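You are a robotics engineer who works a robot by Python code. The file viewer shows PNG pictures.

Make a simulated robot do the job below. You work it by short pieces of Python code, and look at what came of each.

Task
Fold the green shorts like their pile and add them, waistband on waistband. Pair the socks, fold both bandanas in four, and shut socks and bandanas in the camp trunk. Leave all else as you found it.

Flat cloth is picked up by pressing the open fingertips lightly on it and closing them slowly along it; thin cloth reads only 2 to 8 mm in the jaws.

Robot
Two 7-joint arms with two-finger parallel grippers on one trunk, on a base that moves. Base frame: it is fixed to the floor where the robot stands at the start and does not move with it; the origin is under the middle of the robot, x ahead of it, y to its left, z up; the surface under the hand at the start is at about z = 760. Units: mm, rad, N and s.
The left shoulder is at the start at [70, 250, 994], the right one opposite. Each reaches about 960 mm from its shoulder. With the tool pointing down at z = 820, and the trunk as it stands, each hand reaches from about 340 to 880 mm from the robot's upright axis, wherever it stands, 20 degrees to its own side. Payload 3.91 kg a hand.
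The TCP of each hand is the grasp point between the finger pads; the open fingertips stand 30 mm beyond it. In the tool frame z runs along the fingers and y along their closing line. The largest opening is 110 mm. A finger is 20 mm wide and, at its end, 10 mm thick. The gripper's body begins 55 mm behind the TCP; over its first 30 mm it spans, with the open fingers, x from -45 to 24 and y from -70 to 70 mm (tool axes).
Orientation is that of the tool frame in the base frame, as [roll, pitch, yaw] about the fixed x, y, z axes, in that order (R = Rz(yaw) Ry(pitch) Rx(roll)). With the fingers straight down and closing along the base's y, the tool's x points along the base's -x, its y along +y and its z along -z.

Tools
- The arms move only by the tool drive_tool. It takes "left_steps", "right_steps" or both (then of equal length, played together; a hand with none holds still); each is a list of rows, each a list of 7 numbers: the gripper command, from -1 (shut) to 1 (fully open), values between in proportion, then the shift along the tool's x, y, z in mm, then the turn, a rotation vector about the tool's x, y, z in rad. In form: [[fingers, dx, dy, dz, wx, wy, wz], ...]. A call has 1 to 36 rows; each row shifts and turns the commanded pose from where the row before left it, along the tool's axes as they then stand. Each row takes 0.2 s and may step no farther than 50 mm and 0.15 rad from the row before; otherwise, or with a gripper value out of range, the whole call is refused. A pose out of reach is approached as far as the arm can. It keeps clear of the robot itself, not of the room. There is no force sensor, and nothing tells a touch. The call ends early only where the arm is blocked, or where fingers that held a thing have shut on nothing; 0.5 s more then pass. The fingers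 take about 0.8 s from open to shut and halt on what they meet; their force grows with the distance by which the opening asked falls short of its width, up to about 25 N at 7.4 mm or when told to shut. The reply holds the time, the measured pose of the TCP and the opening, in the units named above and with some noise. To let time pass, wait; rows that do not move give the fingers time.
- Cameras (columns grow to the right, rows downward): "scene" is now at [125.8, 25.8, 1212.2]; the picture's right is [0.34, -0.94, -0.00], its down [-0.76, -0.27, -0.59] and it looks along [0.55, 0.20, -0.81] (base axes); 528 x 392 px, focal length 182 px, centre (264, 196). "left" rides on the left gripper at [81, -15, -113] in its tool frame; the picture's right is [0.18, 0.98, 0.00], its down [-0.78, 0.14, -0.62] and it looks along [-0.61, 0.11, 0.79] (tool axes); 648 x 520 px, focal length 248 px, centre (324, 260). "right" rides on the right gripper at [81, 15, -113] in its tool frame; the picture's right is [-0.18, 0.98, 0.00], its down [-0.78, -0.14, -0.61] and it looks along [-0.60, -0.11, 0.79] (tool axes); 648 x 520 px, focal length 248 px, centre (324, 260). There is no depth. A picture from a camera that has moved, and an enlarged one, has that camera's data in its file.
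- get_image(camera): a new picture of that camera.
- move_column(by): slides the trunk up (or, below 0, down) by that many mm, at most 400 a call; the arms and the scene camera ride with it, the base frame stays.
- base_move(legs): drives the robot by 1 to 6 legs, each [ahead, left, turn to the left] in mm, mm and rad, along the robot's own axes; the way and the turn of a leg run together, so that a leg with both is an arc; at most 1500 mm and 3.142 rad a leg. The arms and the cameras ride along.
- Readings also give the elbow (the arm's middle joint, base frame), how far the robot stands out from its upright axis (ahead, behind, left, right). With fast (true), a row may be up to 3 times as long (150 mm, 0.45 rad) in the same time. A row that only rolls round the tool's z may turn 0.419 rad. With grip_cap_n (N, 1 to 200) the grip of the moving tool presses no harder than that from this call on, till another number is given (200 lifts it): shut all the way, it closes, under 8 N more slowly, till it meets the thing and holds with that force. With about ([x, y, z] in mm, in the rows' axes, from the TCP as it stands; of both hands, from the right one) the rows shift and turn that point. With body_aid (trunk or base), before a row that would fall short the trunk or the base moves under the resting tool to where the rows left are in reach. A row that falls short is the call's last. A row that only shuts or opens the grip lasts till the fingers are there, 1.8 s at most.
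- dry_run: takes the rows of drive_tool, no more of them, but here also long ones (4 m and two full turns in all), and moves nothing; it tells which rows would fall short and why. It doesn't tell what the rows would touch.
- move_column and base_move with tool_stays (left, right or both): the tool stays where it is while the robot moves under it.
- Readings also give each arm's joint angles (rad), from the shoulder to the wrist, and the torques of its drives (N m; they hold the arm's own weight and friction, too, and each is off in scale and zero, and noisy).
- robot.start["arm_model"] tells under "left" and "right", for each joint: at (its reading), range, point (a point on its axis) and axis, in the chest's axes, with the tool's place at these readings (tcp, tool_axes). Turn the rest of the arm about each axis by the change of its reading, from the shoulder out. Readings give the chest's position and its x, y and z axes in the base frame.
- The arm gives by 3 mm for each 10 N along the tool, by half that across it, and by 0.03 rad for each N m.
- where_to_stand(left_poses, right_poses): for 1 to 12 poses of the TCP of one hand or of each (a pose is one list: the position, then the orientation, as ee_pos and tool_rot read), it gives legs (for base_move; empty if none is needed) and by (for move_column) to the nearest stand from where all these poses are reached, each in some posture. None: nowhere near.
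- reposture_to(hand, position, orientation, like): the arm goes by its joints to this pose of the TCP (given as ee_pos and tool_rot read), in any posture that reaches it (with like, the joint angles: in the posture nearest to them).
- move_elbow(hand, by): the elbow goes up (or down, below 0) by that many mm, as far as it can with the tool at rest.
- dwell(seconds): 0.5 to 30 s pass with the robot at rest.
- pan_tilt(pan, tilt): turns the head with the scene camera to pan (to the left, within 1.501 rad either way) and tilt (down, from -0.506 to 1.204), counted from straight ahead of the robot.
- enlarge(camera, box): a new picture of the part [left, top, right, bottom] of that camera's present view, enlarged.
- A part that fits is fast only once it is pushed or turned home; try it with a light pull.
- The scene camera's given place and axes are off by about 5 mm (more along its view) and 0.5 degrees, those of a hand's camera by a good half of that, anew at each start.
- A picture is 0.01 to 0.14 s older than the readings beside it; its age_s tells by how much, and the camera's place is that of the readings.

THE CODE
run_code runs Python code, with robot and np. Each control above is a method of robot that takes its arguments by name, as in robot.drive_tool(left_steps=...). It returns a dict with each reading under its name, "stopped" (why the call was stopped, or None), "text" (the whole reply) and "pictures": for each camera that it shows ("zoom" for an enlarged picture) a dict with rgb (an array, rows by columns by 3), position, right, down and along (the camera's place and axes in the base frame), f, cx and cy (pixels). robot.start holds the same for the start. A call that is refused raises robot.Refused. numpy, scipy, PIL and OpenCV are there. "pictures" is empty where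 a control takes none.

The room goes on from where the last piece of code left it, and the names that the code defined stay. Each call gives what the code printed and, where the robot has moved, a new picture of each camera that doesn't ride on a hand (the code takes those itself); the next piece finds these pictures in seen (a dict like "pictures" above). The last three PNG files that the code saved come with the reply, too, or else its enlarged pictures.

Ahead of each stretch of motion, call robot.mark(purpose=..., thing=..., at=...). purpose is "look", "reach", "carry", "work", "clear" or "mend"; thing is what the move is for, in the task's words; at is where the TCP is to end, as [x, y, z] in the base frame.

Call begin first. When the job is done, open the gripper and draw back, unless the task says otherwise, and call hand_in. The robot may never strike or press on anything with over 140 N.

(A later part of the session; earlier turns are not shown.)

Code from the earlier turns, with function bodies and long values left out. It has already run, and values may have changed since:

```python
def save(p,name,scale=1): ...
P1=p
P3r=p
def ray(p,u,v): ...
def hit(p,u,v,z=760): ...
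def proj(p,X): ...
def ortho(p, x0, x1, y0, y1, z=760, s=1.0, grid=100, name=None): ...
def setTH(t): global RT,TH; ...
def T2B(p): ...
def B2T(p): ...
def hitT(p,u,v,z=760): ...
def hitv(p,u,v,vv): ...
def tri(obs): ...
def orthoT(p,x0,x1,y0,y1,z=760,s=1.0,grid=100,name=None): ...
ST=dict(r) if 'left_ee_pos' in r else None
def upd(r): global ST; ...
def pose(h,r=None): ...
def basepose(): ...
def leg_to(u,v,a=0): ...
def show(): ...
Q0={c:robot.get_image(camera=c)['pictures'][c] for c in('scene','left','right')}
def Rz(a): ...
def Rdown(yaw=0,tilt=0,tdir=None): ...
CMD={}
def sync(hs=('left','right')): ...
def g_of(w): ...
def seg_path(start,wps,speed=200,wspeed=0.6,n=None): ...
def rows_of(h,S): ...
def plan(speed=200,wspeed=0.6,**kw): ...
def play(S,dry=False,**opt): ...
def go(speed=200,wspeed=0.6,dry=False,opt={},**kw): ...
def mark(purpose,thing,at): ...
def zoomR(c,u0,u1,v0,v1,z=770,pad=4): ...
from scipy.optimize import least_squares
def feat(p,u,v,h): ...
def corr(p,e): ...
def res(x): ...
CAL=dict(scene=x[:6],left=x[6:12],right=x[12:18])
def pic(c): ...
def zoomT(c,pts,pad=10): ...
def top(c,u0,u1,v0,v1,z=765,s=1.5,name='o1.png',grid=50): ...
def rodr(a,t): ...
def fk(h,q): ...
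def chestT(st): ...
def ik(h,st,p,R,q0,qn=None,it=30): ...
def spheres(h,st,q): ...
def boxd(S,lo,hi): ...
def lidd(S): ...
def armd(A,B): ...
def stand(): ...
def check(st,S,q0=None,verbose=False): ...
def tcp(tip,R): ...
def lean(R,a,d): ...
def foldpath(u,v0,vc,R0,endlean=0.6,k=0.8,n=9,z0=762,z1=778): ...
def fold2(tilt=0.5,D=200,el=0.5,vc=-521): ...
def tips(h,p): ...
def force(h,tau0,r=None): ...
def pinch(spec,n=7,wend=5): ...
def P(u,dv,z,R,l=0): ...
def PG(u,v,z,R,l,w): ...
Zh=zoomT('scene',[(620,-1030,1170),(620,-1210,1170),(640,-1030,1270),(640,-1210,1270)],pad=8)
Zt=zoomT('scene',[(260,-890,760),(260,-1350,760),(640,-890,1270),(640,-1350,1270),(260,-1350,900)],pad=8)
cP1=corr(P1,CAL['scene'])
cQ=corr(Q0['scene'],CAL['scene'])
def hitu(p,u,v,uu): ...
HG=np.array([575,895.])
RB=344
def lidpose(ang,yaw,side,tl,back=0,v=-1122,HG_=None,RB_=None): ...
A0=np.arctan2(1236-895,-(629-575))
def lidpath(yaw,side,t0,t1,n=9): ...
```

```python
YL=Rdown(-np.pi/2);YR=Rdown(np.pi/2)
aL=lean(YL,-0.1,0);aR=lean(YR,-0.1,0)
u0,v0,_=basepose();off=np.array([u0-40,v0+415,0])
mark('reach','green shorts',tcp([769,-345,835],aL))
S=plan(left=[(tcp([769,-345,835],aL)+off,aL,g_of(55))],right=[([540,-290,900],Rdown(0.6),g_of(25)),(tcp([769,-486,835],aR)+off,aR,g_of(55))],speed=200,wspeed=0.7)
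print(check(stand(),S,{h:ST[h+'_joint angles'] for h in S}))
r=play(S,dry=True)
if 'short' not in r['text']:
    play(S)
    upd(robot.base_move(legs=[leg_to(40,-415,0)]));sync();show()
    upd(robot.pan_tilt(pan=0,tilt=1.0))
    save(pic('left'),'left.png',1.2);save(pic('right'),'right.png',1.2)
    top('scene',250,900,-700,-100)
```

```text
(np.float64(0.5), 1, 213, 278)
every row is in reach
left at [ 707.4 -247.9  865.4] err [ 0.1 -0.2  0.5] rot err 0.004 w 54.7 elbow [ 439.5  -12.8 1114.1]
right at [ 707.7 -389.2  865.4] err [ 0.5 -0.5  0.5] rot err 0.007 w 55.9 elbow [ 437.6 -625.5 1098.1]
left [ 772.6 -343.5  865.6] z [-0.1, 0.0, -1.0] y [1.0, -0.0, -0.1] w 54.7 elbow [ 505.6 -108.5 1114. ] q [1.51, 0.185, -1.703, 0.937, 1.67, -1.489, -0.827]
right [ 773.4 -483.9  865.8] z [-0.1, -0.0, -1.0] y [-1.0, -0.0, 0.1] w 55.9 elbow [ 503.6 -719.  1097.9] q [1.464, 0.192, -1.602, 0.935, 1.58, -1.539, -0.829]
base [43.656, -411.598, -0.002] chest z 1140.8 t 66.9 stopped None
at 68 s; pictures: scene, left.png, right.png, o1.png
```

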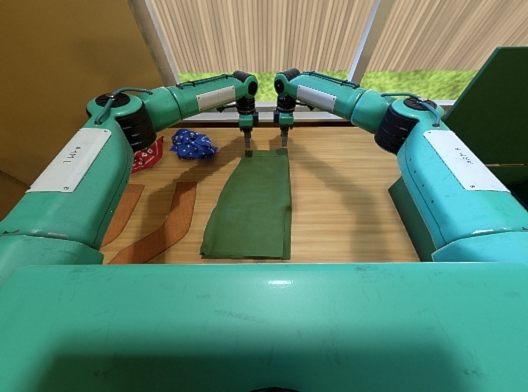

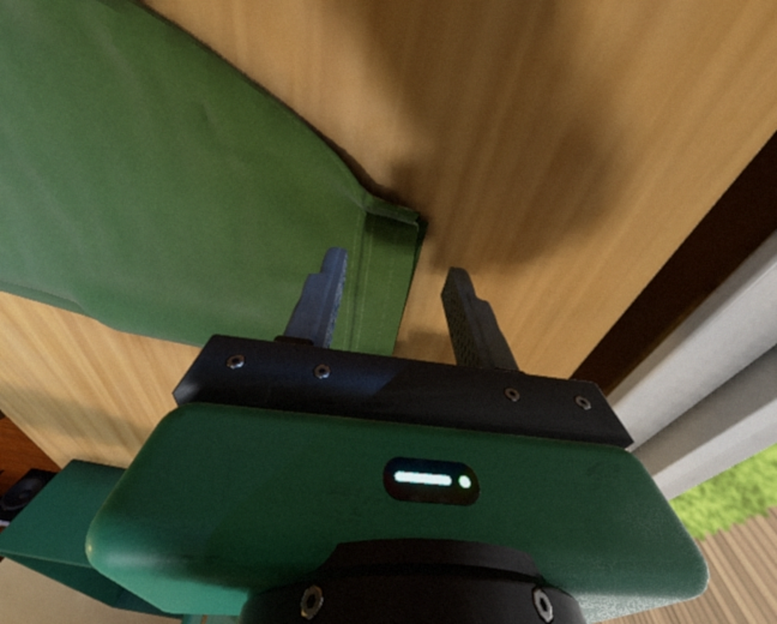

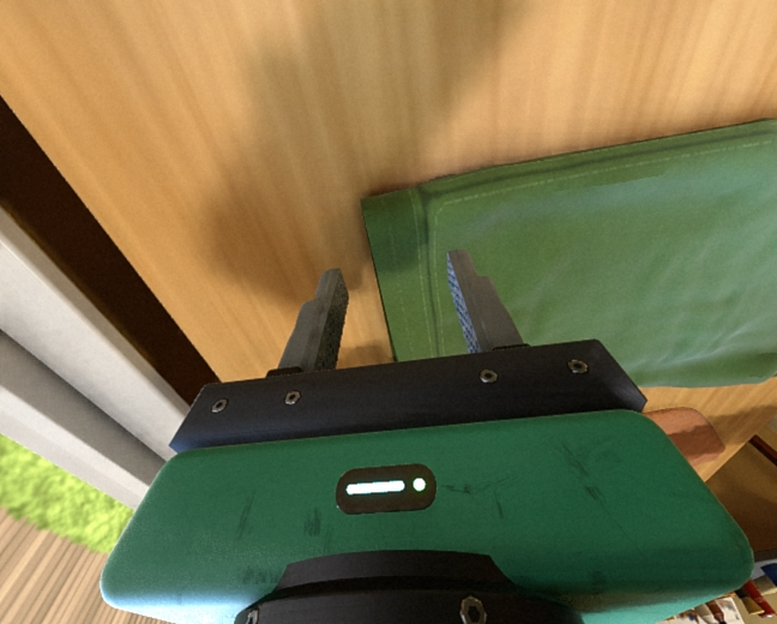

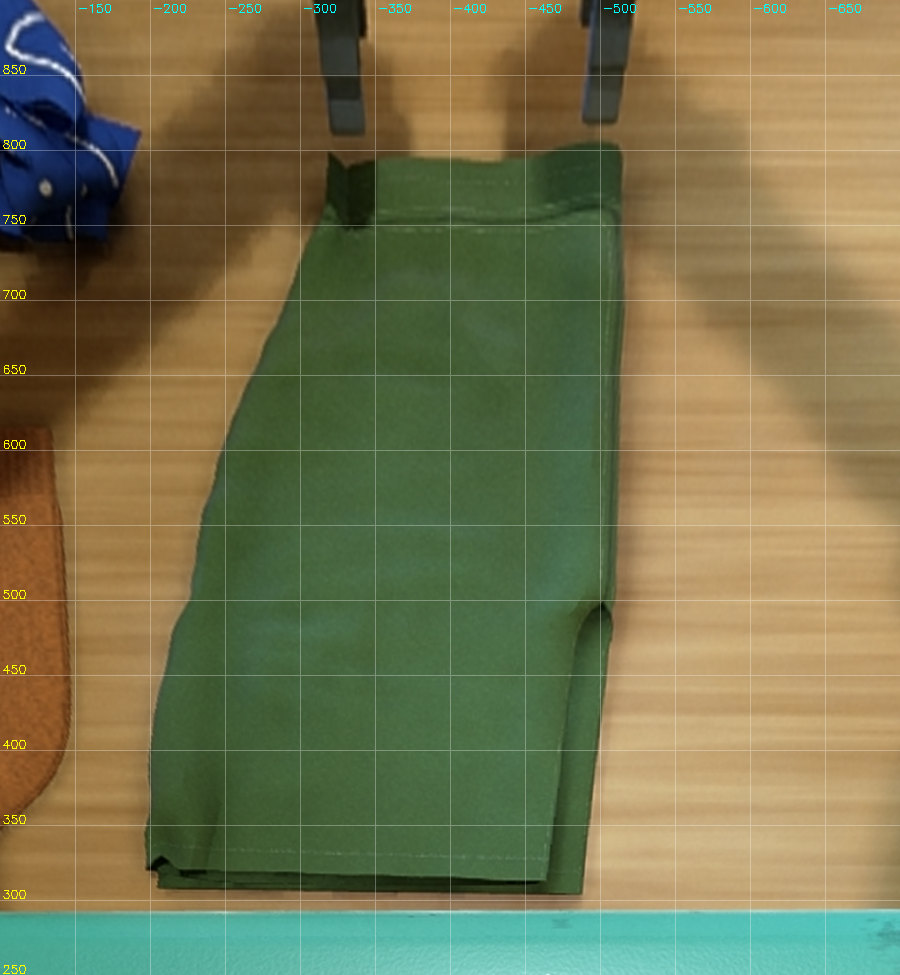

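```python
pl=pic('left');pr=pic('right')
print('L corner low',hitT(pl,428/1.2,222/1.2,764),'top',hitT(pl,418/1.2,213/1.2,780),'edge',hitT(pl,405/1.2,300/1.2,772))
print('R corner',hitT(pr,361/1.2,199/1.2,772),hitT(pr,361/1.2,199/1.2,785),'edge',hitT(pr,378/1.2,280/1.2,785),hitT(pr,393/1.2,355/1.2,775))
```

```text
L corner low [ 788.8 -335.7  764. ] top [ 779.3 -325.8  780. ] edge [ 786. -401.  772.]
R corner [ 785.8 -510.7  772. ] [ 785.2 -514.3  785. ] edge [ 785.9 -454.2  785. ] [ 788.1 -363.7  775. ]
at 68 s; pictures: none, as the robot has not moved
```

```python
def tipz(h):
    p,R=pose(h);return p+30*R[:,2]
def press(targets,z,want=3.0,speed=120,maxextra=8):
    """targets: hand->(u,v,R). go down to tip height z[h]; report the press"""
    go(speed=speed,**{h:[(tcp([u,v,z[h]+18],R),R)] for h,(u,v,R) in targets.items()}) if False else None
    return go(speed=speed,**{h:[(tcp([u,v,z[h]+22],R),R),(tcp([u,v,z[h]+8],R),R),(tcp([u,v,z[h]],R),R)] for h,(u,v,R) in targets.items()})
mark('reach','green shorts',tcp([768,-349,762],aL))
press({'left':(768,-349,aL),'right':(768,-488,aR)},{'left':762,'right':760},speed=70)
print(tipz('left'),tipz('right'))
save(pic('left'),'left.png',1.2);save(pic('right'),'right.png',1.2)
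```

```text
left at [ 771.1 -348.7  796.3] err [0.1 0.3 4.4] rot err 0.007 w 54.5 elbow [ 502.5 -125.5 1072.1]
right at [ 770.2 -488.6  793. ] err [-0.8 -0.6  3.1] rot err 0.003 w 55.7 elbow [ 498.1 -710.5 1056.9]
[ 768.3 -348.7  766.4] [ 767.2 -488.7  763.1]
at 70 s; pictures: scene, left.png, right.png
```

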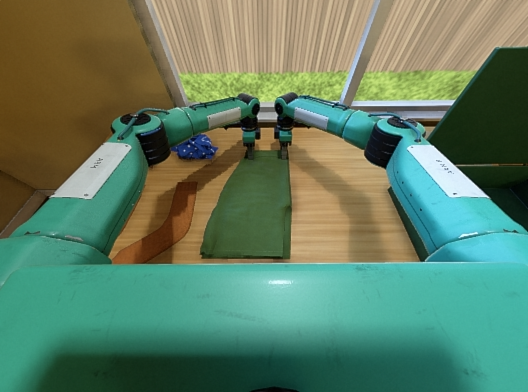

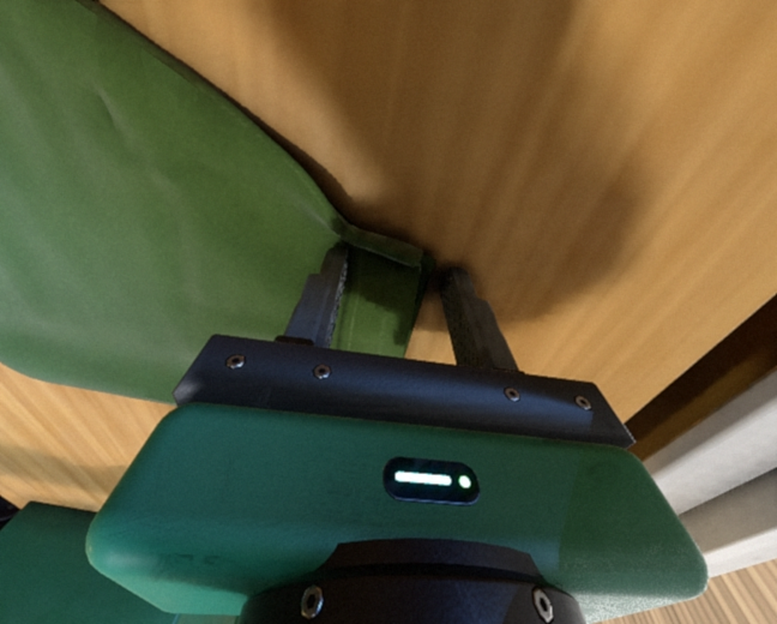

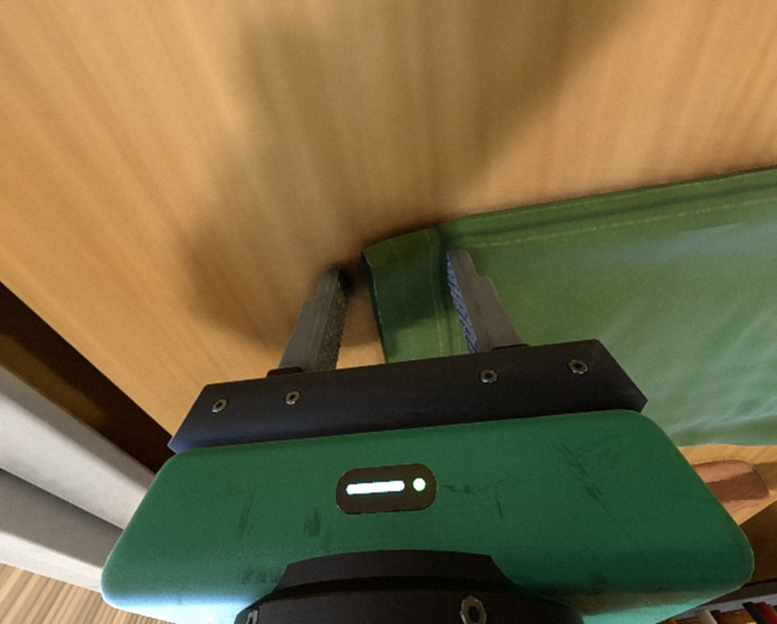

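```python
mark('work','green shorts',[745,-349,795])
pinch({'left':((-1,0,0),1),'right':((-1,0,0),0)},n=8,wend=8)
save(pic('left'),'left.png',1.2);save(pic('right'),'right.png',1.2)
if min(ST['left_gripper_width'],ST['right_gripper_width'])>4:
    def Q(u,v,z,R,l=0,g=-1):
        X=lean(R,l,0);return (tcp([u,v,z],X),X,g)
    mark('work','green shorts',[625,-349,965])
    go(left=[Q(718,-349,835,YL),Q(625,-349,935,YL)],right=[Q(718,-488,835,YR),Q(625,-488,935,YR)],speed=130)
    save(pic('left'),'left2.png',1.2);save(pic('right'),'right2.png',1.2);save(zoomR('scene',280,900,-650,-150,z=850),'z1.png',2)
```

```text
left at [ 748.4 -349.7  797.7] err [ 0.9 -0.7  4.8] rot err 0.008 w 6.7 elbow [ 500.3 -102.2 1078.8]
right at [ 748.1 -487.3  794.2] err [0.6 0.7 4.3] rot err 0.003 w 8.9 elbow [ 495.  -732.7 1060.1]
left at [ 625.2 -349.   965.4] err [0.2 0.  0.4] rot err 0.004 w 6.2 elbow [ 476.8   -7.6 1180. ]
right at [ 625.2 -488.6  964.6] err [ 0.2 -0.6 -0.4] rot err 0.004 w 7.0 elbow [ 473.4 -828.4 1150. ]
at 80 s; pictures: scene, left2.png, right2.png, z1.png
```

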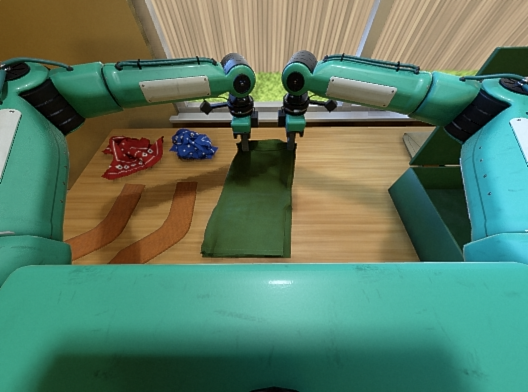

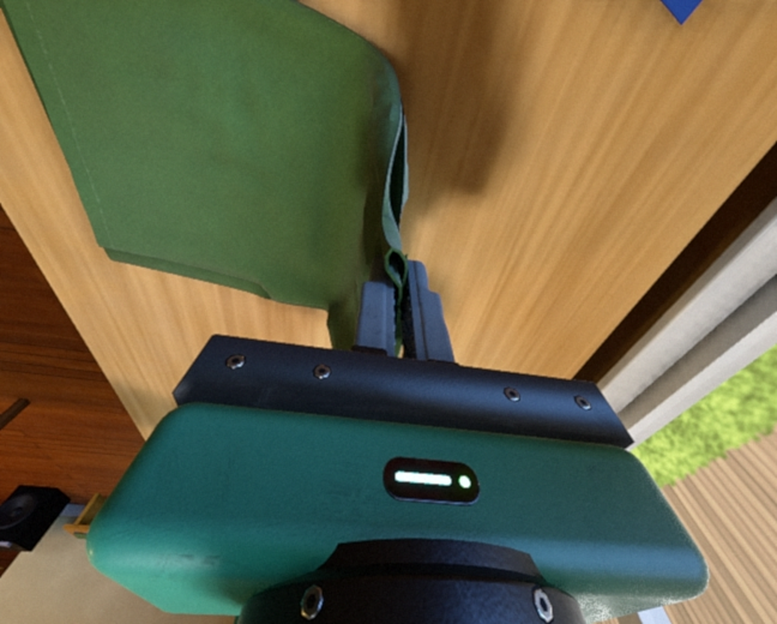

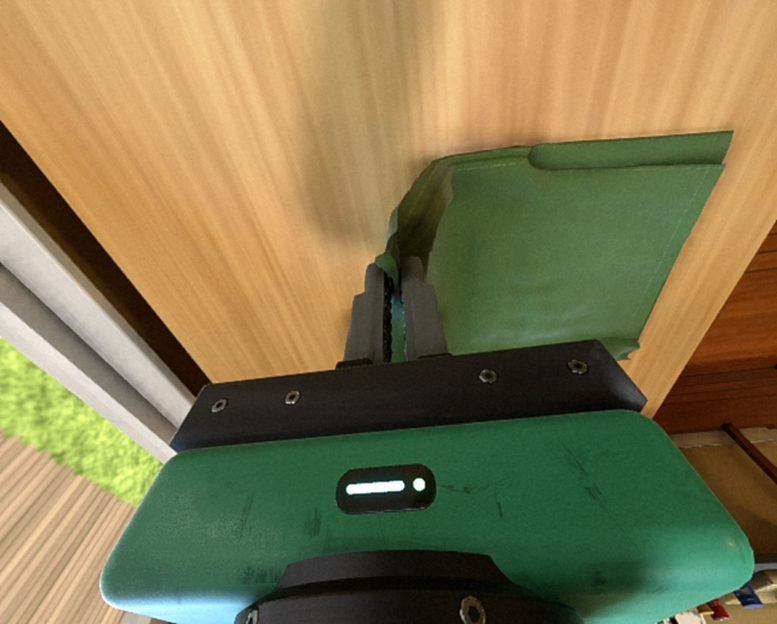

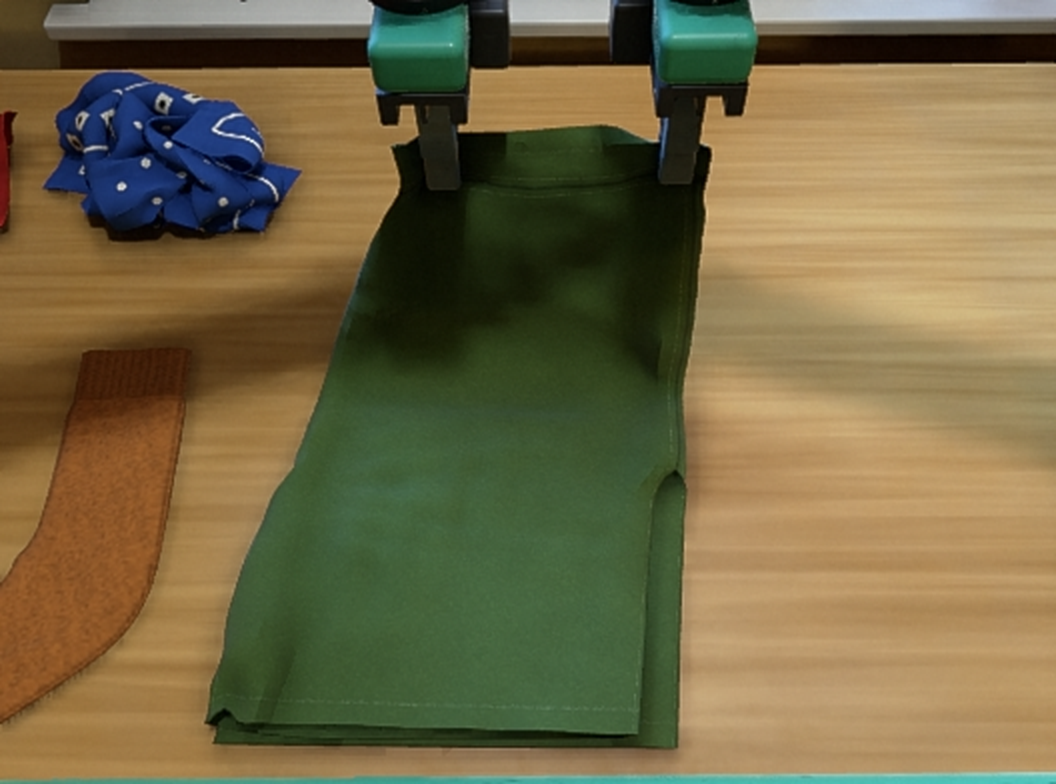

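```python
mark('work','green shorts',[280,-349,803])
u0,v0,_=basepose()
upd(robot.base_move(legs=[leg_to(u0-220,v0,0)]));sync();show()
S=plan(left=[Q(335,-347,855,YL,0.25),Q(294,-347,778,YL,0.6)],right=[Q(335,-486,855,YR,0.25),Q(294,-486,776,YR,0.6)],speed=130)
print(check(stand(),S,{h:ST[h+'_joint angles'] for h in S}))
r=play(S,dry=True)
if 'short' not in r['text']:
    play(S)
    save(pic('left'),'left.png',1.2);save(pic('right'),'right.png',1.2)
    top('scene',150,700,-650,-100)
```

```text
left [ 400.5 -345.9  966.1] z [0.0, -0.0, -1.0] y [1.0, 0.01, 0.0] w 6.2 elbow [ 250.7   -4.9 1181.1] q [1.682, 0.449, -1.674, 1.684, 1.66, -1.501, -0.342]
right [ 400.9 -485.5  965.8] z [-0.0, -0.0, -1.0] y [-1.0, -0.0, 0.0] w 7.0 elbow [ 252.7 -826.6 1149.9] q [1.593, 0.476, -1.557, 1.696, 1.59, -1.592, -0.349]
base [-181.233, -413.767, 0.01] chest z 1141.1 t 82.1 stopped None
(np.float64(0.3), 35, 279, 154)
every row is in reach
left at [ 277.9 -347.5  802.6] err [ 0.8 -0.5 -0.2] rot err 0.006 w 6.0 elbow [ 249.8   -7.8 1086.1]
right at [ 277.4 -485.9  801.2] err [0.4 0.1 0.4] rot err 0.007 w 7.0 elbow [ 234.7 -840.  1048.1]
at 85 s; pictures: scene, left.png, right.png, o1.png
```

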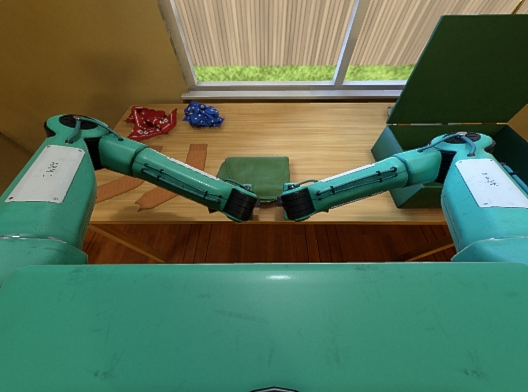

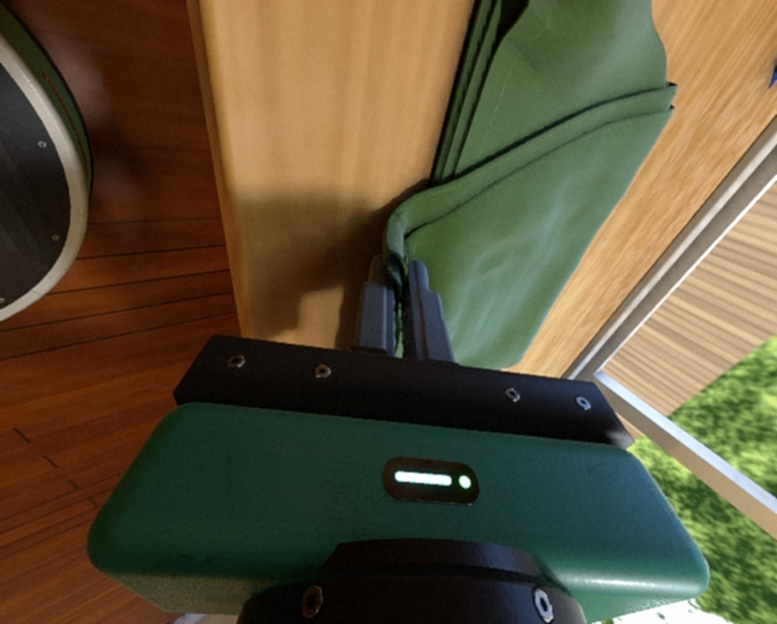

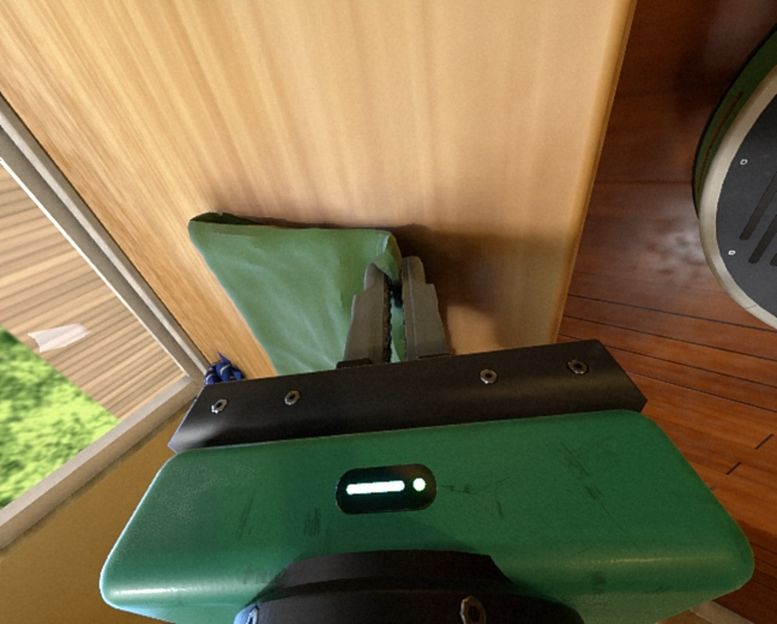

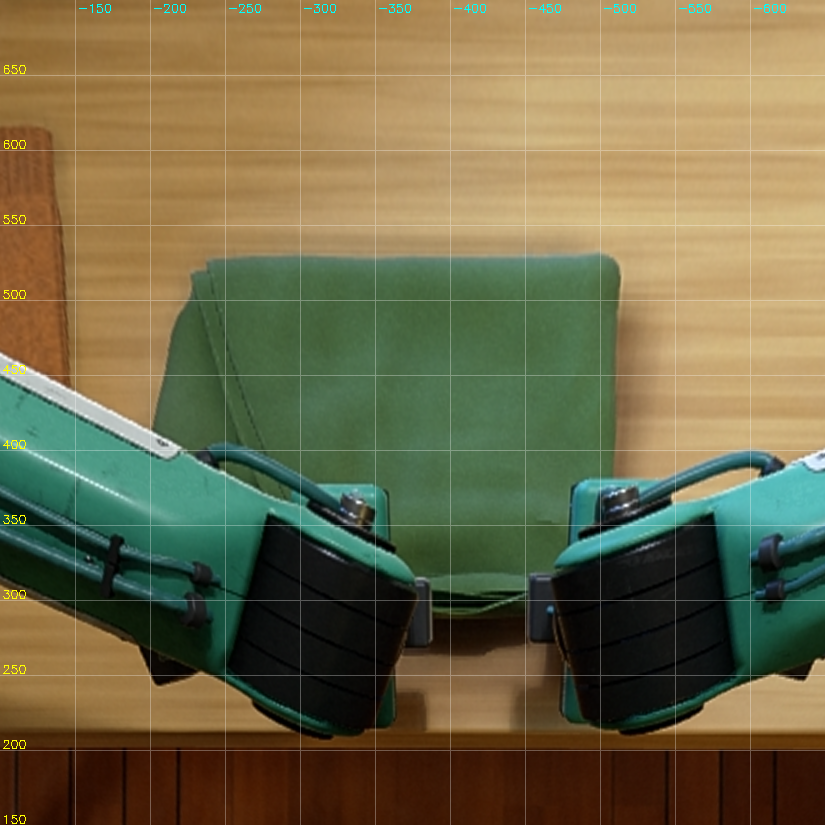

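```python
mark('clear','green shorts',[260,-420,900])
go(left=[Q(285,-347,779,YL,0.5,g_of(24)),Q(238,-347,782,YL,0.35,g_of(30))],right=[Q(285,-486,778,YR,0.5,g_of(24)),Q(238,-486,782,YR,0.35,g_of(30))],speed=60)
S=plan(left=[Q(225,-330,850,YL,0.25,g_of(40)),Q(400,-160,930,YL,0,g_of(55))],right=[Q(225,-510,860,YR,0.25,g_of(40)),Q(330,-690,1000,YR,0.3,g_of(50))],speed=200)
print(check(stand(),S,{h:ST[h+'_joint angles'] for h in S}))
play(S)
top('scene',150,700,-650,-100,z=778,s=2)
save(zoomR('scene',220,540,-540,-180),'z1.png',2)
```

```text
left at [ 228.9 -347.7  808.9] err [ 1.2 -0.7 -1.3] rot err 0.003 w 30.5 elbow [ 246.8   -1.3 1089. ]
right at [ 227.8 -486.7  809.9] err [ 0.1 -0.7 -0.3] rot err 0.004 w 30.7 elbow [ 234.  -844.  1053.9]
(np.float64(0.3), 40, 284, 147)
left at [ 401.1 -159.4  958.5] err [ 1.1  0.6 -1.5] rot err 0.002 w 54.5 elbow [ 161.1  124.8 1174.1]
right at [ 322.4 -690.5 1028.9] err [ 1.2 -0.5  0.2] rot err 0.004 w 50.9 elbow [   83.5 -1011.6  1169.9]
at 91 s; pictures: scene, o1.png, z1.png
```

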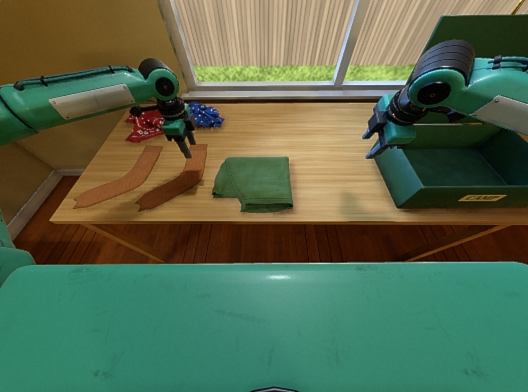

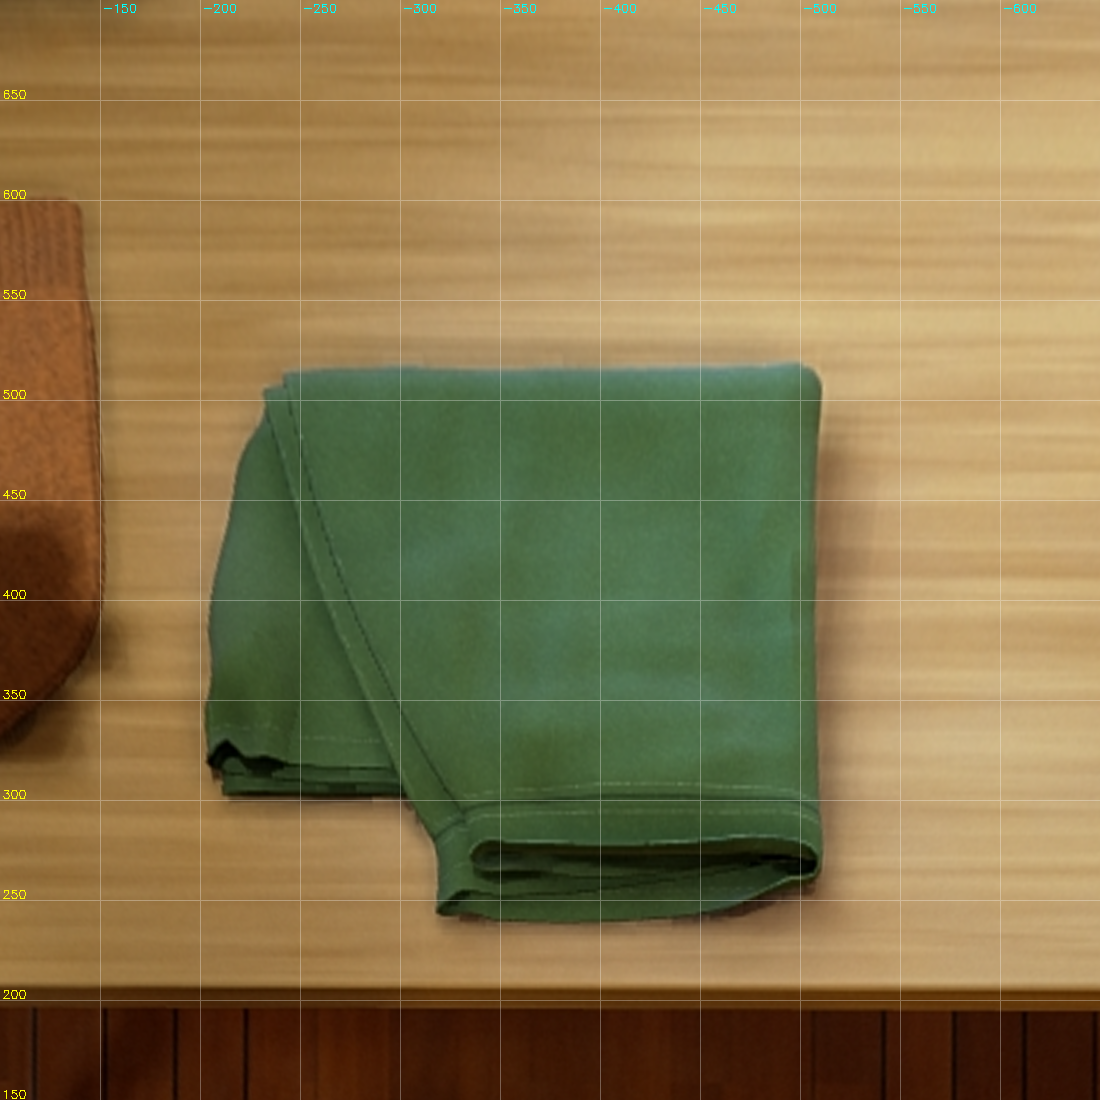

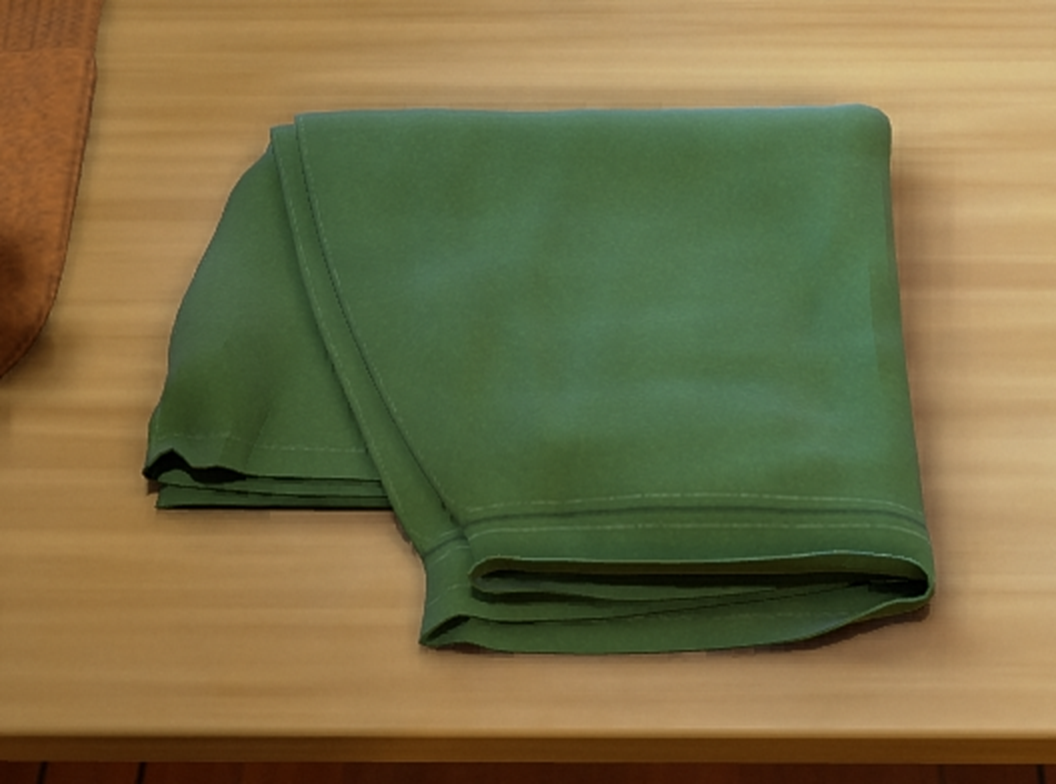

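```python
def LP(a,back=0,g=None,t0=0.3,t1=0.95): return (*lidpose(a,np.pi/2,0,t0+(t1-t0)*(A0-a)/A0,back,v=-1126),g)
st=(-80,-570,0,1141)
print(check(st,{'right':[LP(A0,60)]+[LP(a) for a in np.linspace(A0,0,9)]+[LP(0,60)]}))
print(check(st,{'left':[(tcp([500,-255,762],aL),aL)],'right':[(tcp([500,-490,762],aR),aR)]}))
u0,v0,_=basepose();off=np.array([u0-st[0],v0-st[1],0])
p,R,_=LP(A0,55)
mark('reach','camp trunk lid',p)
S=plan(right=[(np.array([400,-800,1200.]),lean(YR,0.3,0),g_of(45)),(p+off,R,g_of(45))],speed=220)
c=check(stand(),S,{h:ST[h+'_joint angles'] for h in S});print(c)
r=play(S,dry=True)
if 'short' not in r['text'] and c[2]>15:
    play(S)
    upd(robot.base_move(legs=[leg_to(st[0],st[1],0)]));sync();show()
    pr=pic('right');save(pr,'right.png',1.5)
    print([ (proj(pr,T2B([629,v,1236]))*1.5).round() for v in(-1080,-1126,-1172)])
```

```text
(np.float64(0.5), 1000000000, -18, 300)
(np.float64(0.0), 131, 153, 275)
(np.float64(0.5), 1000000000, 117, 267)
every row is in reach
right at [ 508.8 -969.9 1299.7] err [ 1.3 -0.1 -0. ] rot err 0.003 w 44.9 elbow [ 139.8 -942.1 1279. ]
left [ 504.1 -319.5  959.2] z [-0.0, 0.0, -1.0] y [1.0, -0.0, -0.0] w 54.5 elbow [ 265.4  -34.  1174.1] q [1.696, 0.846, -1.712, 1.794, 1.641, -1.504, -0.639]
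right [  609.1 -1129.5  1299.6] z [0.29, -0.0, -0.96] y [-0.96, 0.0, -0.29] w 44.9 elbow [  240.6 -1101.4  1278.9] q [2.061, 0.827, -1.428, 0.81, 1.463, -1.864, -1.592]
base [-83.217, -569.085, 0.001] chest z 1141.7 t 96.2 stopped None
[array([512., 384.]), array([501., 314.]), array([486., 223.])]
at 96 s; pictures: scene, right.png
```

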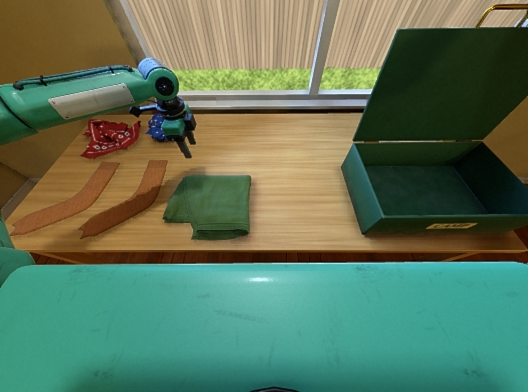

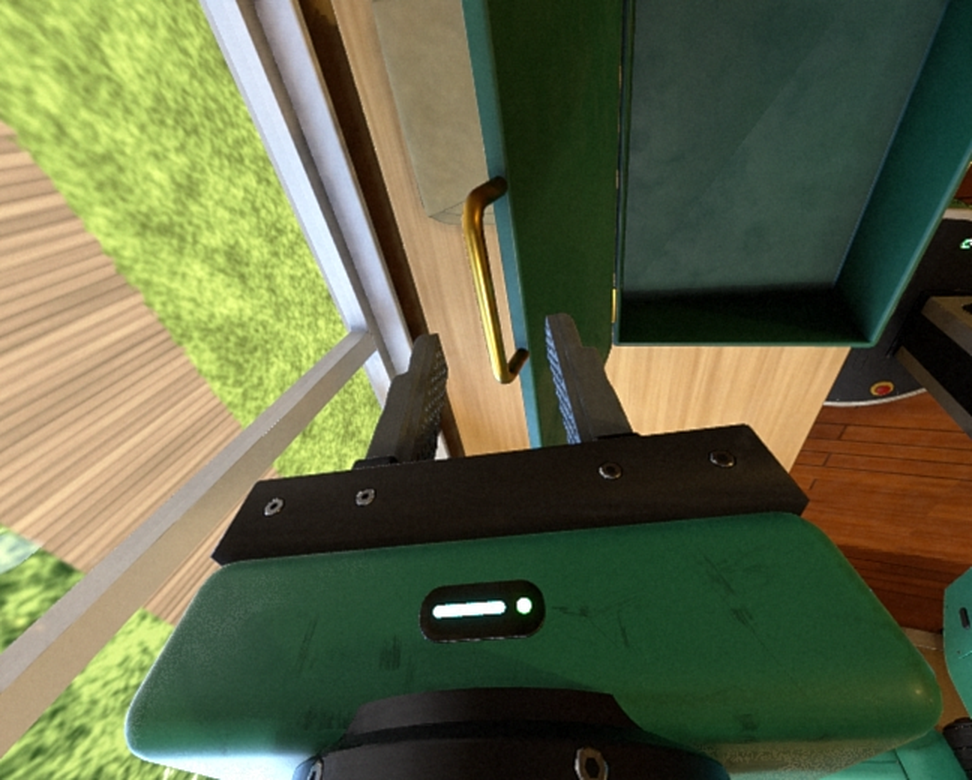

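```python
print('rc',tri([(pr,474/1.5,203/1.5),(Zh,700/2,298/2)]))
print('lc',tri([(pr,505/1.5,376/1.5),(Zh,467/2,337/2)]))
print('rb',tri([(pr,499/1.5,184/1.5),(Zh,667/2,452/2)]))
print('lb',tri([(pr,521/1.5,355/1.5),(Zh,428/2,497/2)]))
print('hinge',tri([(pr,614/1.5,305/1.5),(Zt,317/2,472/2)]))
ps=pic('scene')
print('trunk BL top',tri([(pr,615/1.5,345/1.5),(Zt,272/2,494/2)]),'FL top',tri([(pr,876/1.5,345/1.5),(ps,380,216)]))
save(zoomT('right',[(560,-890,890),(590,-1100,890),(560,-1100,910)],pad=15),'z1.png',1.5)
```

```text
rc (array([  632. , -1181.1,  1235.6]), [array([ 1.2, -1. ]), array([-1.5, -1.1])])
lc (array([  631.6, -1086.2,  1235.7]), [array([ 1. , -0.8]), array([-1.4, -1.7])])
rb (array([  628.6, -1182.4,  1201.8]), [array([ 2.5, -2.1]), array([-3.6, -2.1])])
lb (array([  628.1, -1081.4,  1203.4]), [array([ 2.6, -2.1]), array([-4.4, -4.4])])
hinge (array([ 576.9, -965.5,  896.7]), [array([ 2.4, -1.5]), array([-2. , -1.1])])
trunk BL top (array([ 574.8, -895.8,  891.6]), [array([ 1.6, -1. ]), array([-1.5, -0.9])]) FL top (array([ 271.6, -893.8,  888.7]), [array([-1.7,  0.7]), array([0.8, 0.6])])
at 96 s; pictures: z1.png
```

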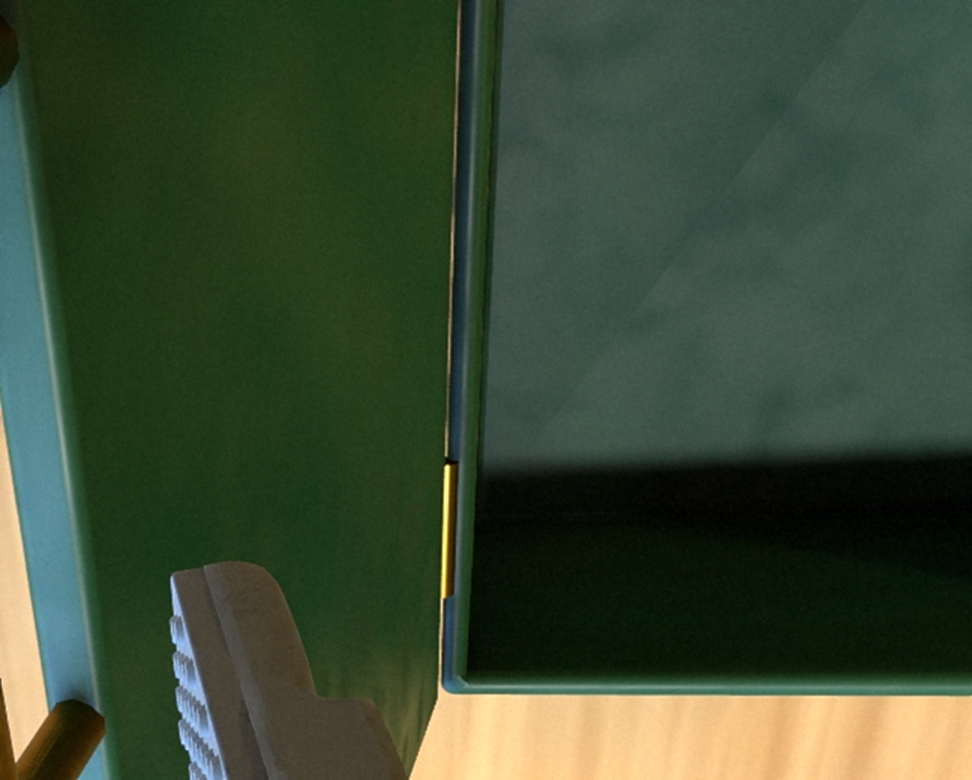

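```python
HG=np.array([579,894.]);RB=345.5;A0=np.arctan2(341.5,-53)
def LP(a,back=0,g=None,t0=0.3,t1=0.95): return (*lidpose(a,np.pi/2,0,t0+(t1-t0)*(A0-a)/A0,back,v=-1131),g)
mark('reach','camp trunk lid',LP(A0)[0])
go(right=[LP(A0,20,g_of(38)),LP(A0,0,g_of(28))],speed=90)
play({'right':[(*CMD['right'],g_of(w)) for w in(17,8,8)]})
save(pic('right'),'right0.png',1.2)
mark('work','camp trunk lid',LP(0.02)[0])
S=plan(right=[LP(a) for a in np.linspace(A0,0.03,14)[1:]],speed=170)
r=play(S,dry=True)
if 'short' not in r['text']:
    play(S)
    save(pic('right'),'right.png',1.2)
```

```text
right at [  628.3 -1131.4  1247.4] err [ 0.2 -0.4 -0.4] rot err 0.003 w 27.8 elbow [  243.3 -1111.1  1251. ]
right at [  627.9 -1131.1  1246.9] err [-0.2 -0.1 -0.9] rot err 0.001 w 9.8 elbow [  243.8 -1110.3  1251. ]
every row is in reach
right at [  224.  -1130.6   910.8] err [ 0.8  0.4 -1.2] rot err 0.007 w 10.1 elbow [ -298.8 -1084.9  1056.9]
at 103 s; pictures: scene, right0.png, right.png
```

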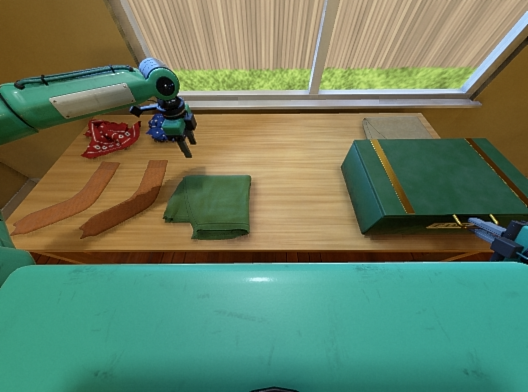

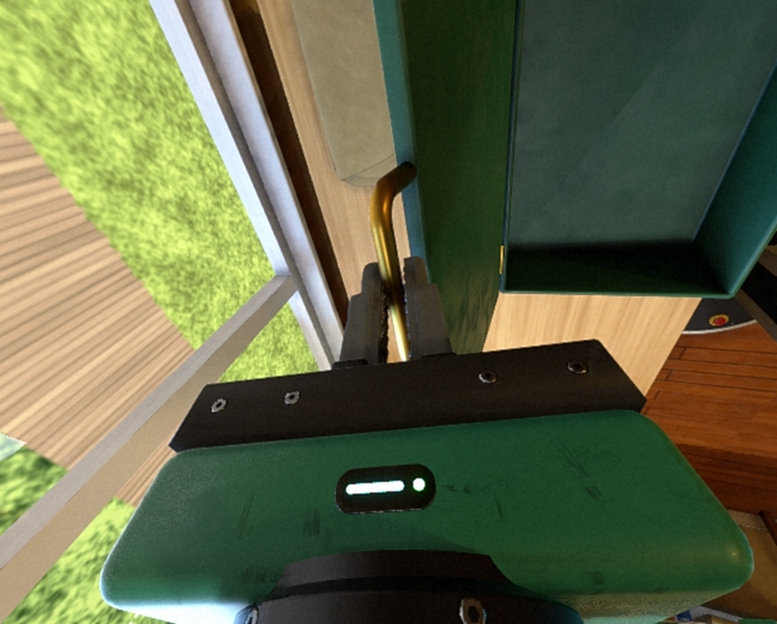

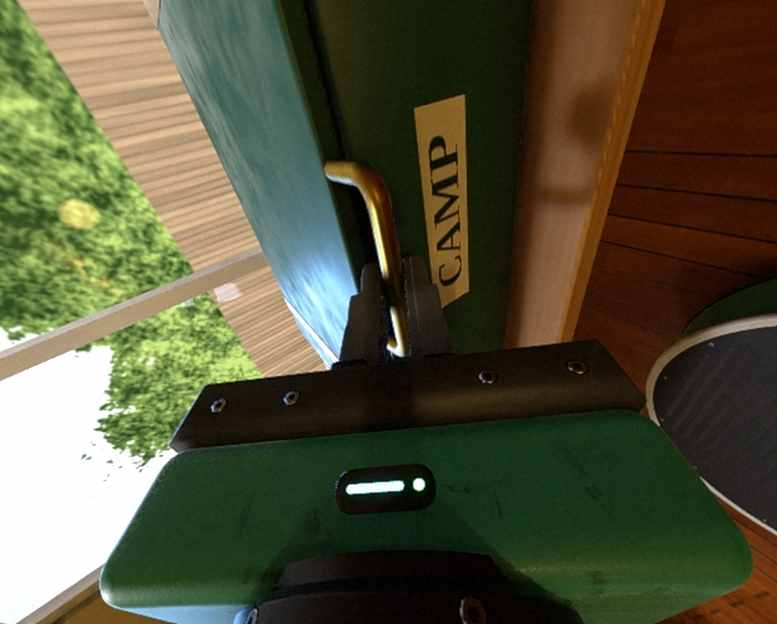

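```python
pb=pic('right');save(pb,'right1.png',1.5);bp=basepose()
mark('clear','camp trunk lid',LP(0,60)[0])
go(right=[LP(0.005,0,g_of(14)),LP(0.005,2,g_of(34))],speed=30)
bL=lean(YL,-0.13,0);bR=lean(YR,-0.13,0)
S=plan(right=[LP(0.005,55,g_of(40)),(np.array([270,-900,1020.]),lean(YR,0.5,0),g_of(52)),(np.array([430,-600,930.]),YR),(tcp([495,-487,840],bR),bR)],left=[(tcp([495,-257,840],bL),bL,g_of(52))],speed=220)
c=check(stand(),S,{h:ST[h+'_joint angles'] for h in S});print(c)
r=play(S,dry=True)
if 'short' not in r['text'] and c[1]>15:
    mark('reach','green shorts',tcp([495,-487,840],bR))
    play(S)
    save(pic('left'),'left.png',1.2);save(pic('right'),'right.png',1.2)
rim=[(647,400),(660,365),(700,335),(760,320),(665,450),(710,490),(770,527)]
def f(x): return [np.linalg.norm(hitT(pb,a/1.2,b/1.2,x[1])[:2]-bp[:2])-x[0] for a,b in rim]
s_=least_squares(f,[290,250]);print(s_.x,s_.fun)
```

```text
right at [  221.9 -1131.5   904. ] err [ 0.6 -0.5 -0.5] rot err 0.004 w 34.3 elbow [ -297.7 -1092.6  1077. ]
(np.float64(130.4), 126, 152, 166)
right hand would fall short: row 5, 6, 7, 8, 9, 10, 11, 12, 13, 14, 15, 16, 17, 18, 19, 20, 21, 22, 23 (row 5: joint 4 at its end (1 is at the shoulder); short by 28.0 mm and 0.035 rad; another posture of the arm reaches the last pose; with body_aid the robot looks for a place from which the rows are in reach)
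[293.1 255.9] [  3.   -3.1  -0.7  -2.1  15.8   2.1 -15. ]
at 104 s; pictures: scene, right1.png
```

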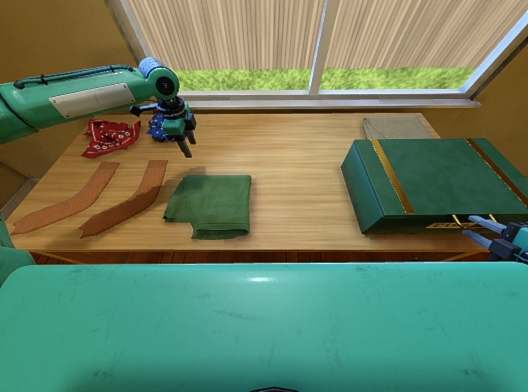

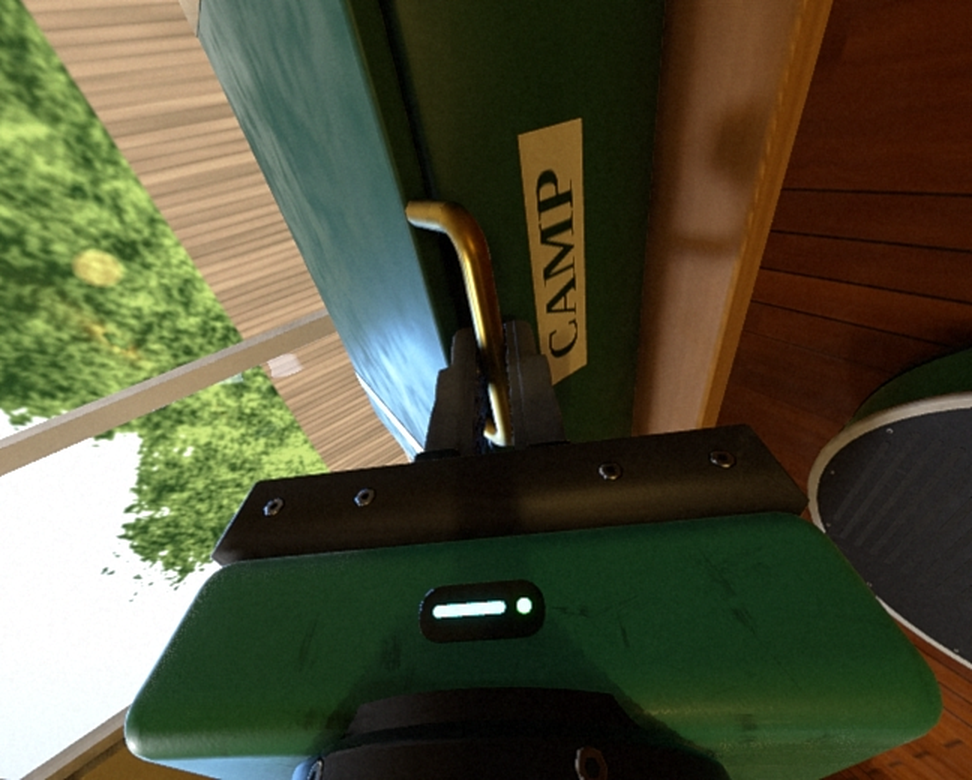

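```python
def safe(S,**k):
    c=check(stand(),S,{h:ST[h+'_joint angles'] for h in S});print('check',[float(x) for x in c])
    r=play(S,dry=True)
    return 'short' not in r['text'] and c[1]>10
S=plan(right=[LP(0.005,42,g_of(40)),(np.array([240,-1110,1000.]),lean(YR,0.5,0),g_of(52)),(np.array([410,-880,990.]),lean(YR,0.1,0)),(tcp([495,-487,840],bR),bR)],left=[(tcp([495,-257,840],bL),bL,g_of(52))],speed=220)
if safe(S):
    mark('reach','green shorts',tcp([495,-487,840],bR))
    play(S)
    save(pic('left'),'left.png',1.2);save(pic('right'),'right.png',1.2)
    save(zoomR('scene',230,920,-1400,-880,z=850),'z1.png',2)
```

```text
check [305.0, 364.0, 76.0, 262.0]
every row is in reach
right at [ 499.5 -487.6  869.1] err [ 0.7 -0.6 -0.6] rot err 0.004 w 53.3 elbow [ 375.  -828.3 1033.9]
left at [ 498.3 -257.3  870. ] err [-0.6 -0.3  0.3] rot err 0.007 w 51.6 elbow [ 247.9  -15.5 1134.9]
at 110 s; pictures: scene, left.png, right.png, z1.png
```

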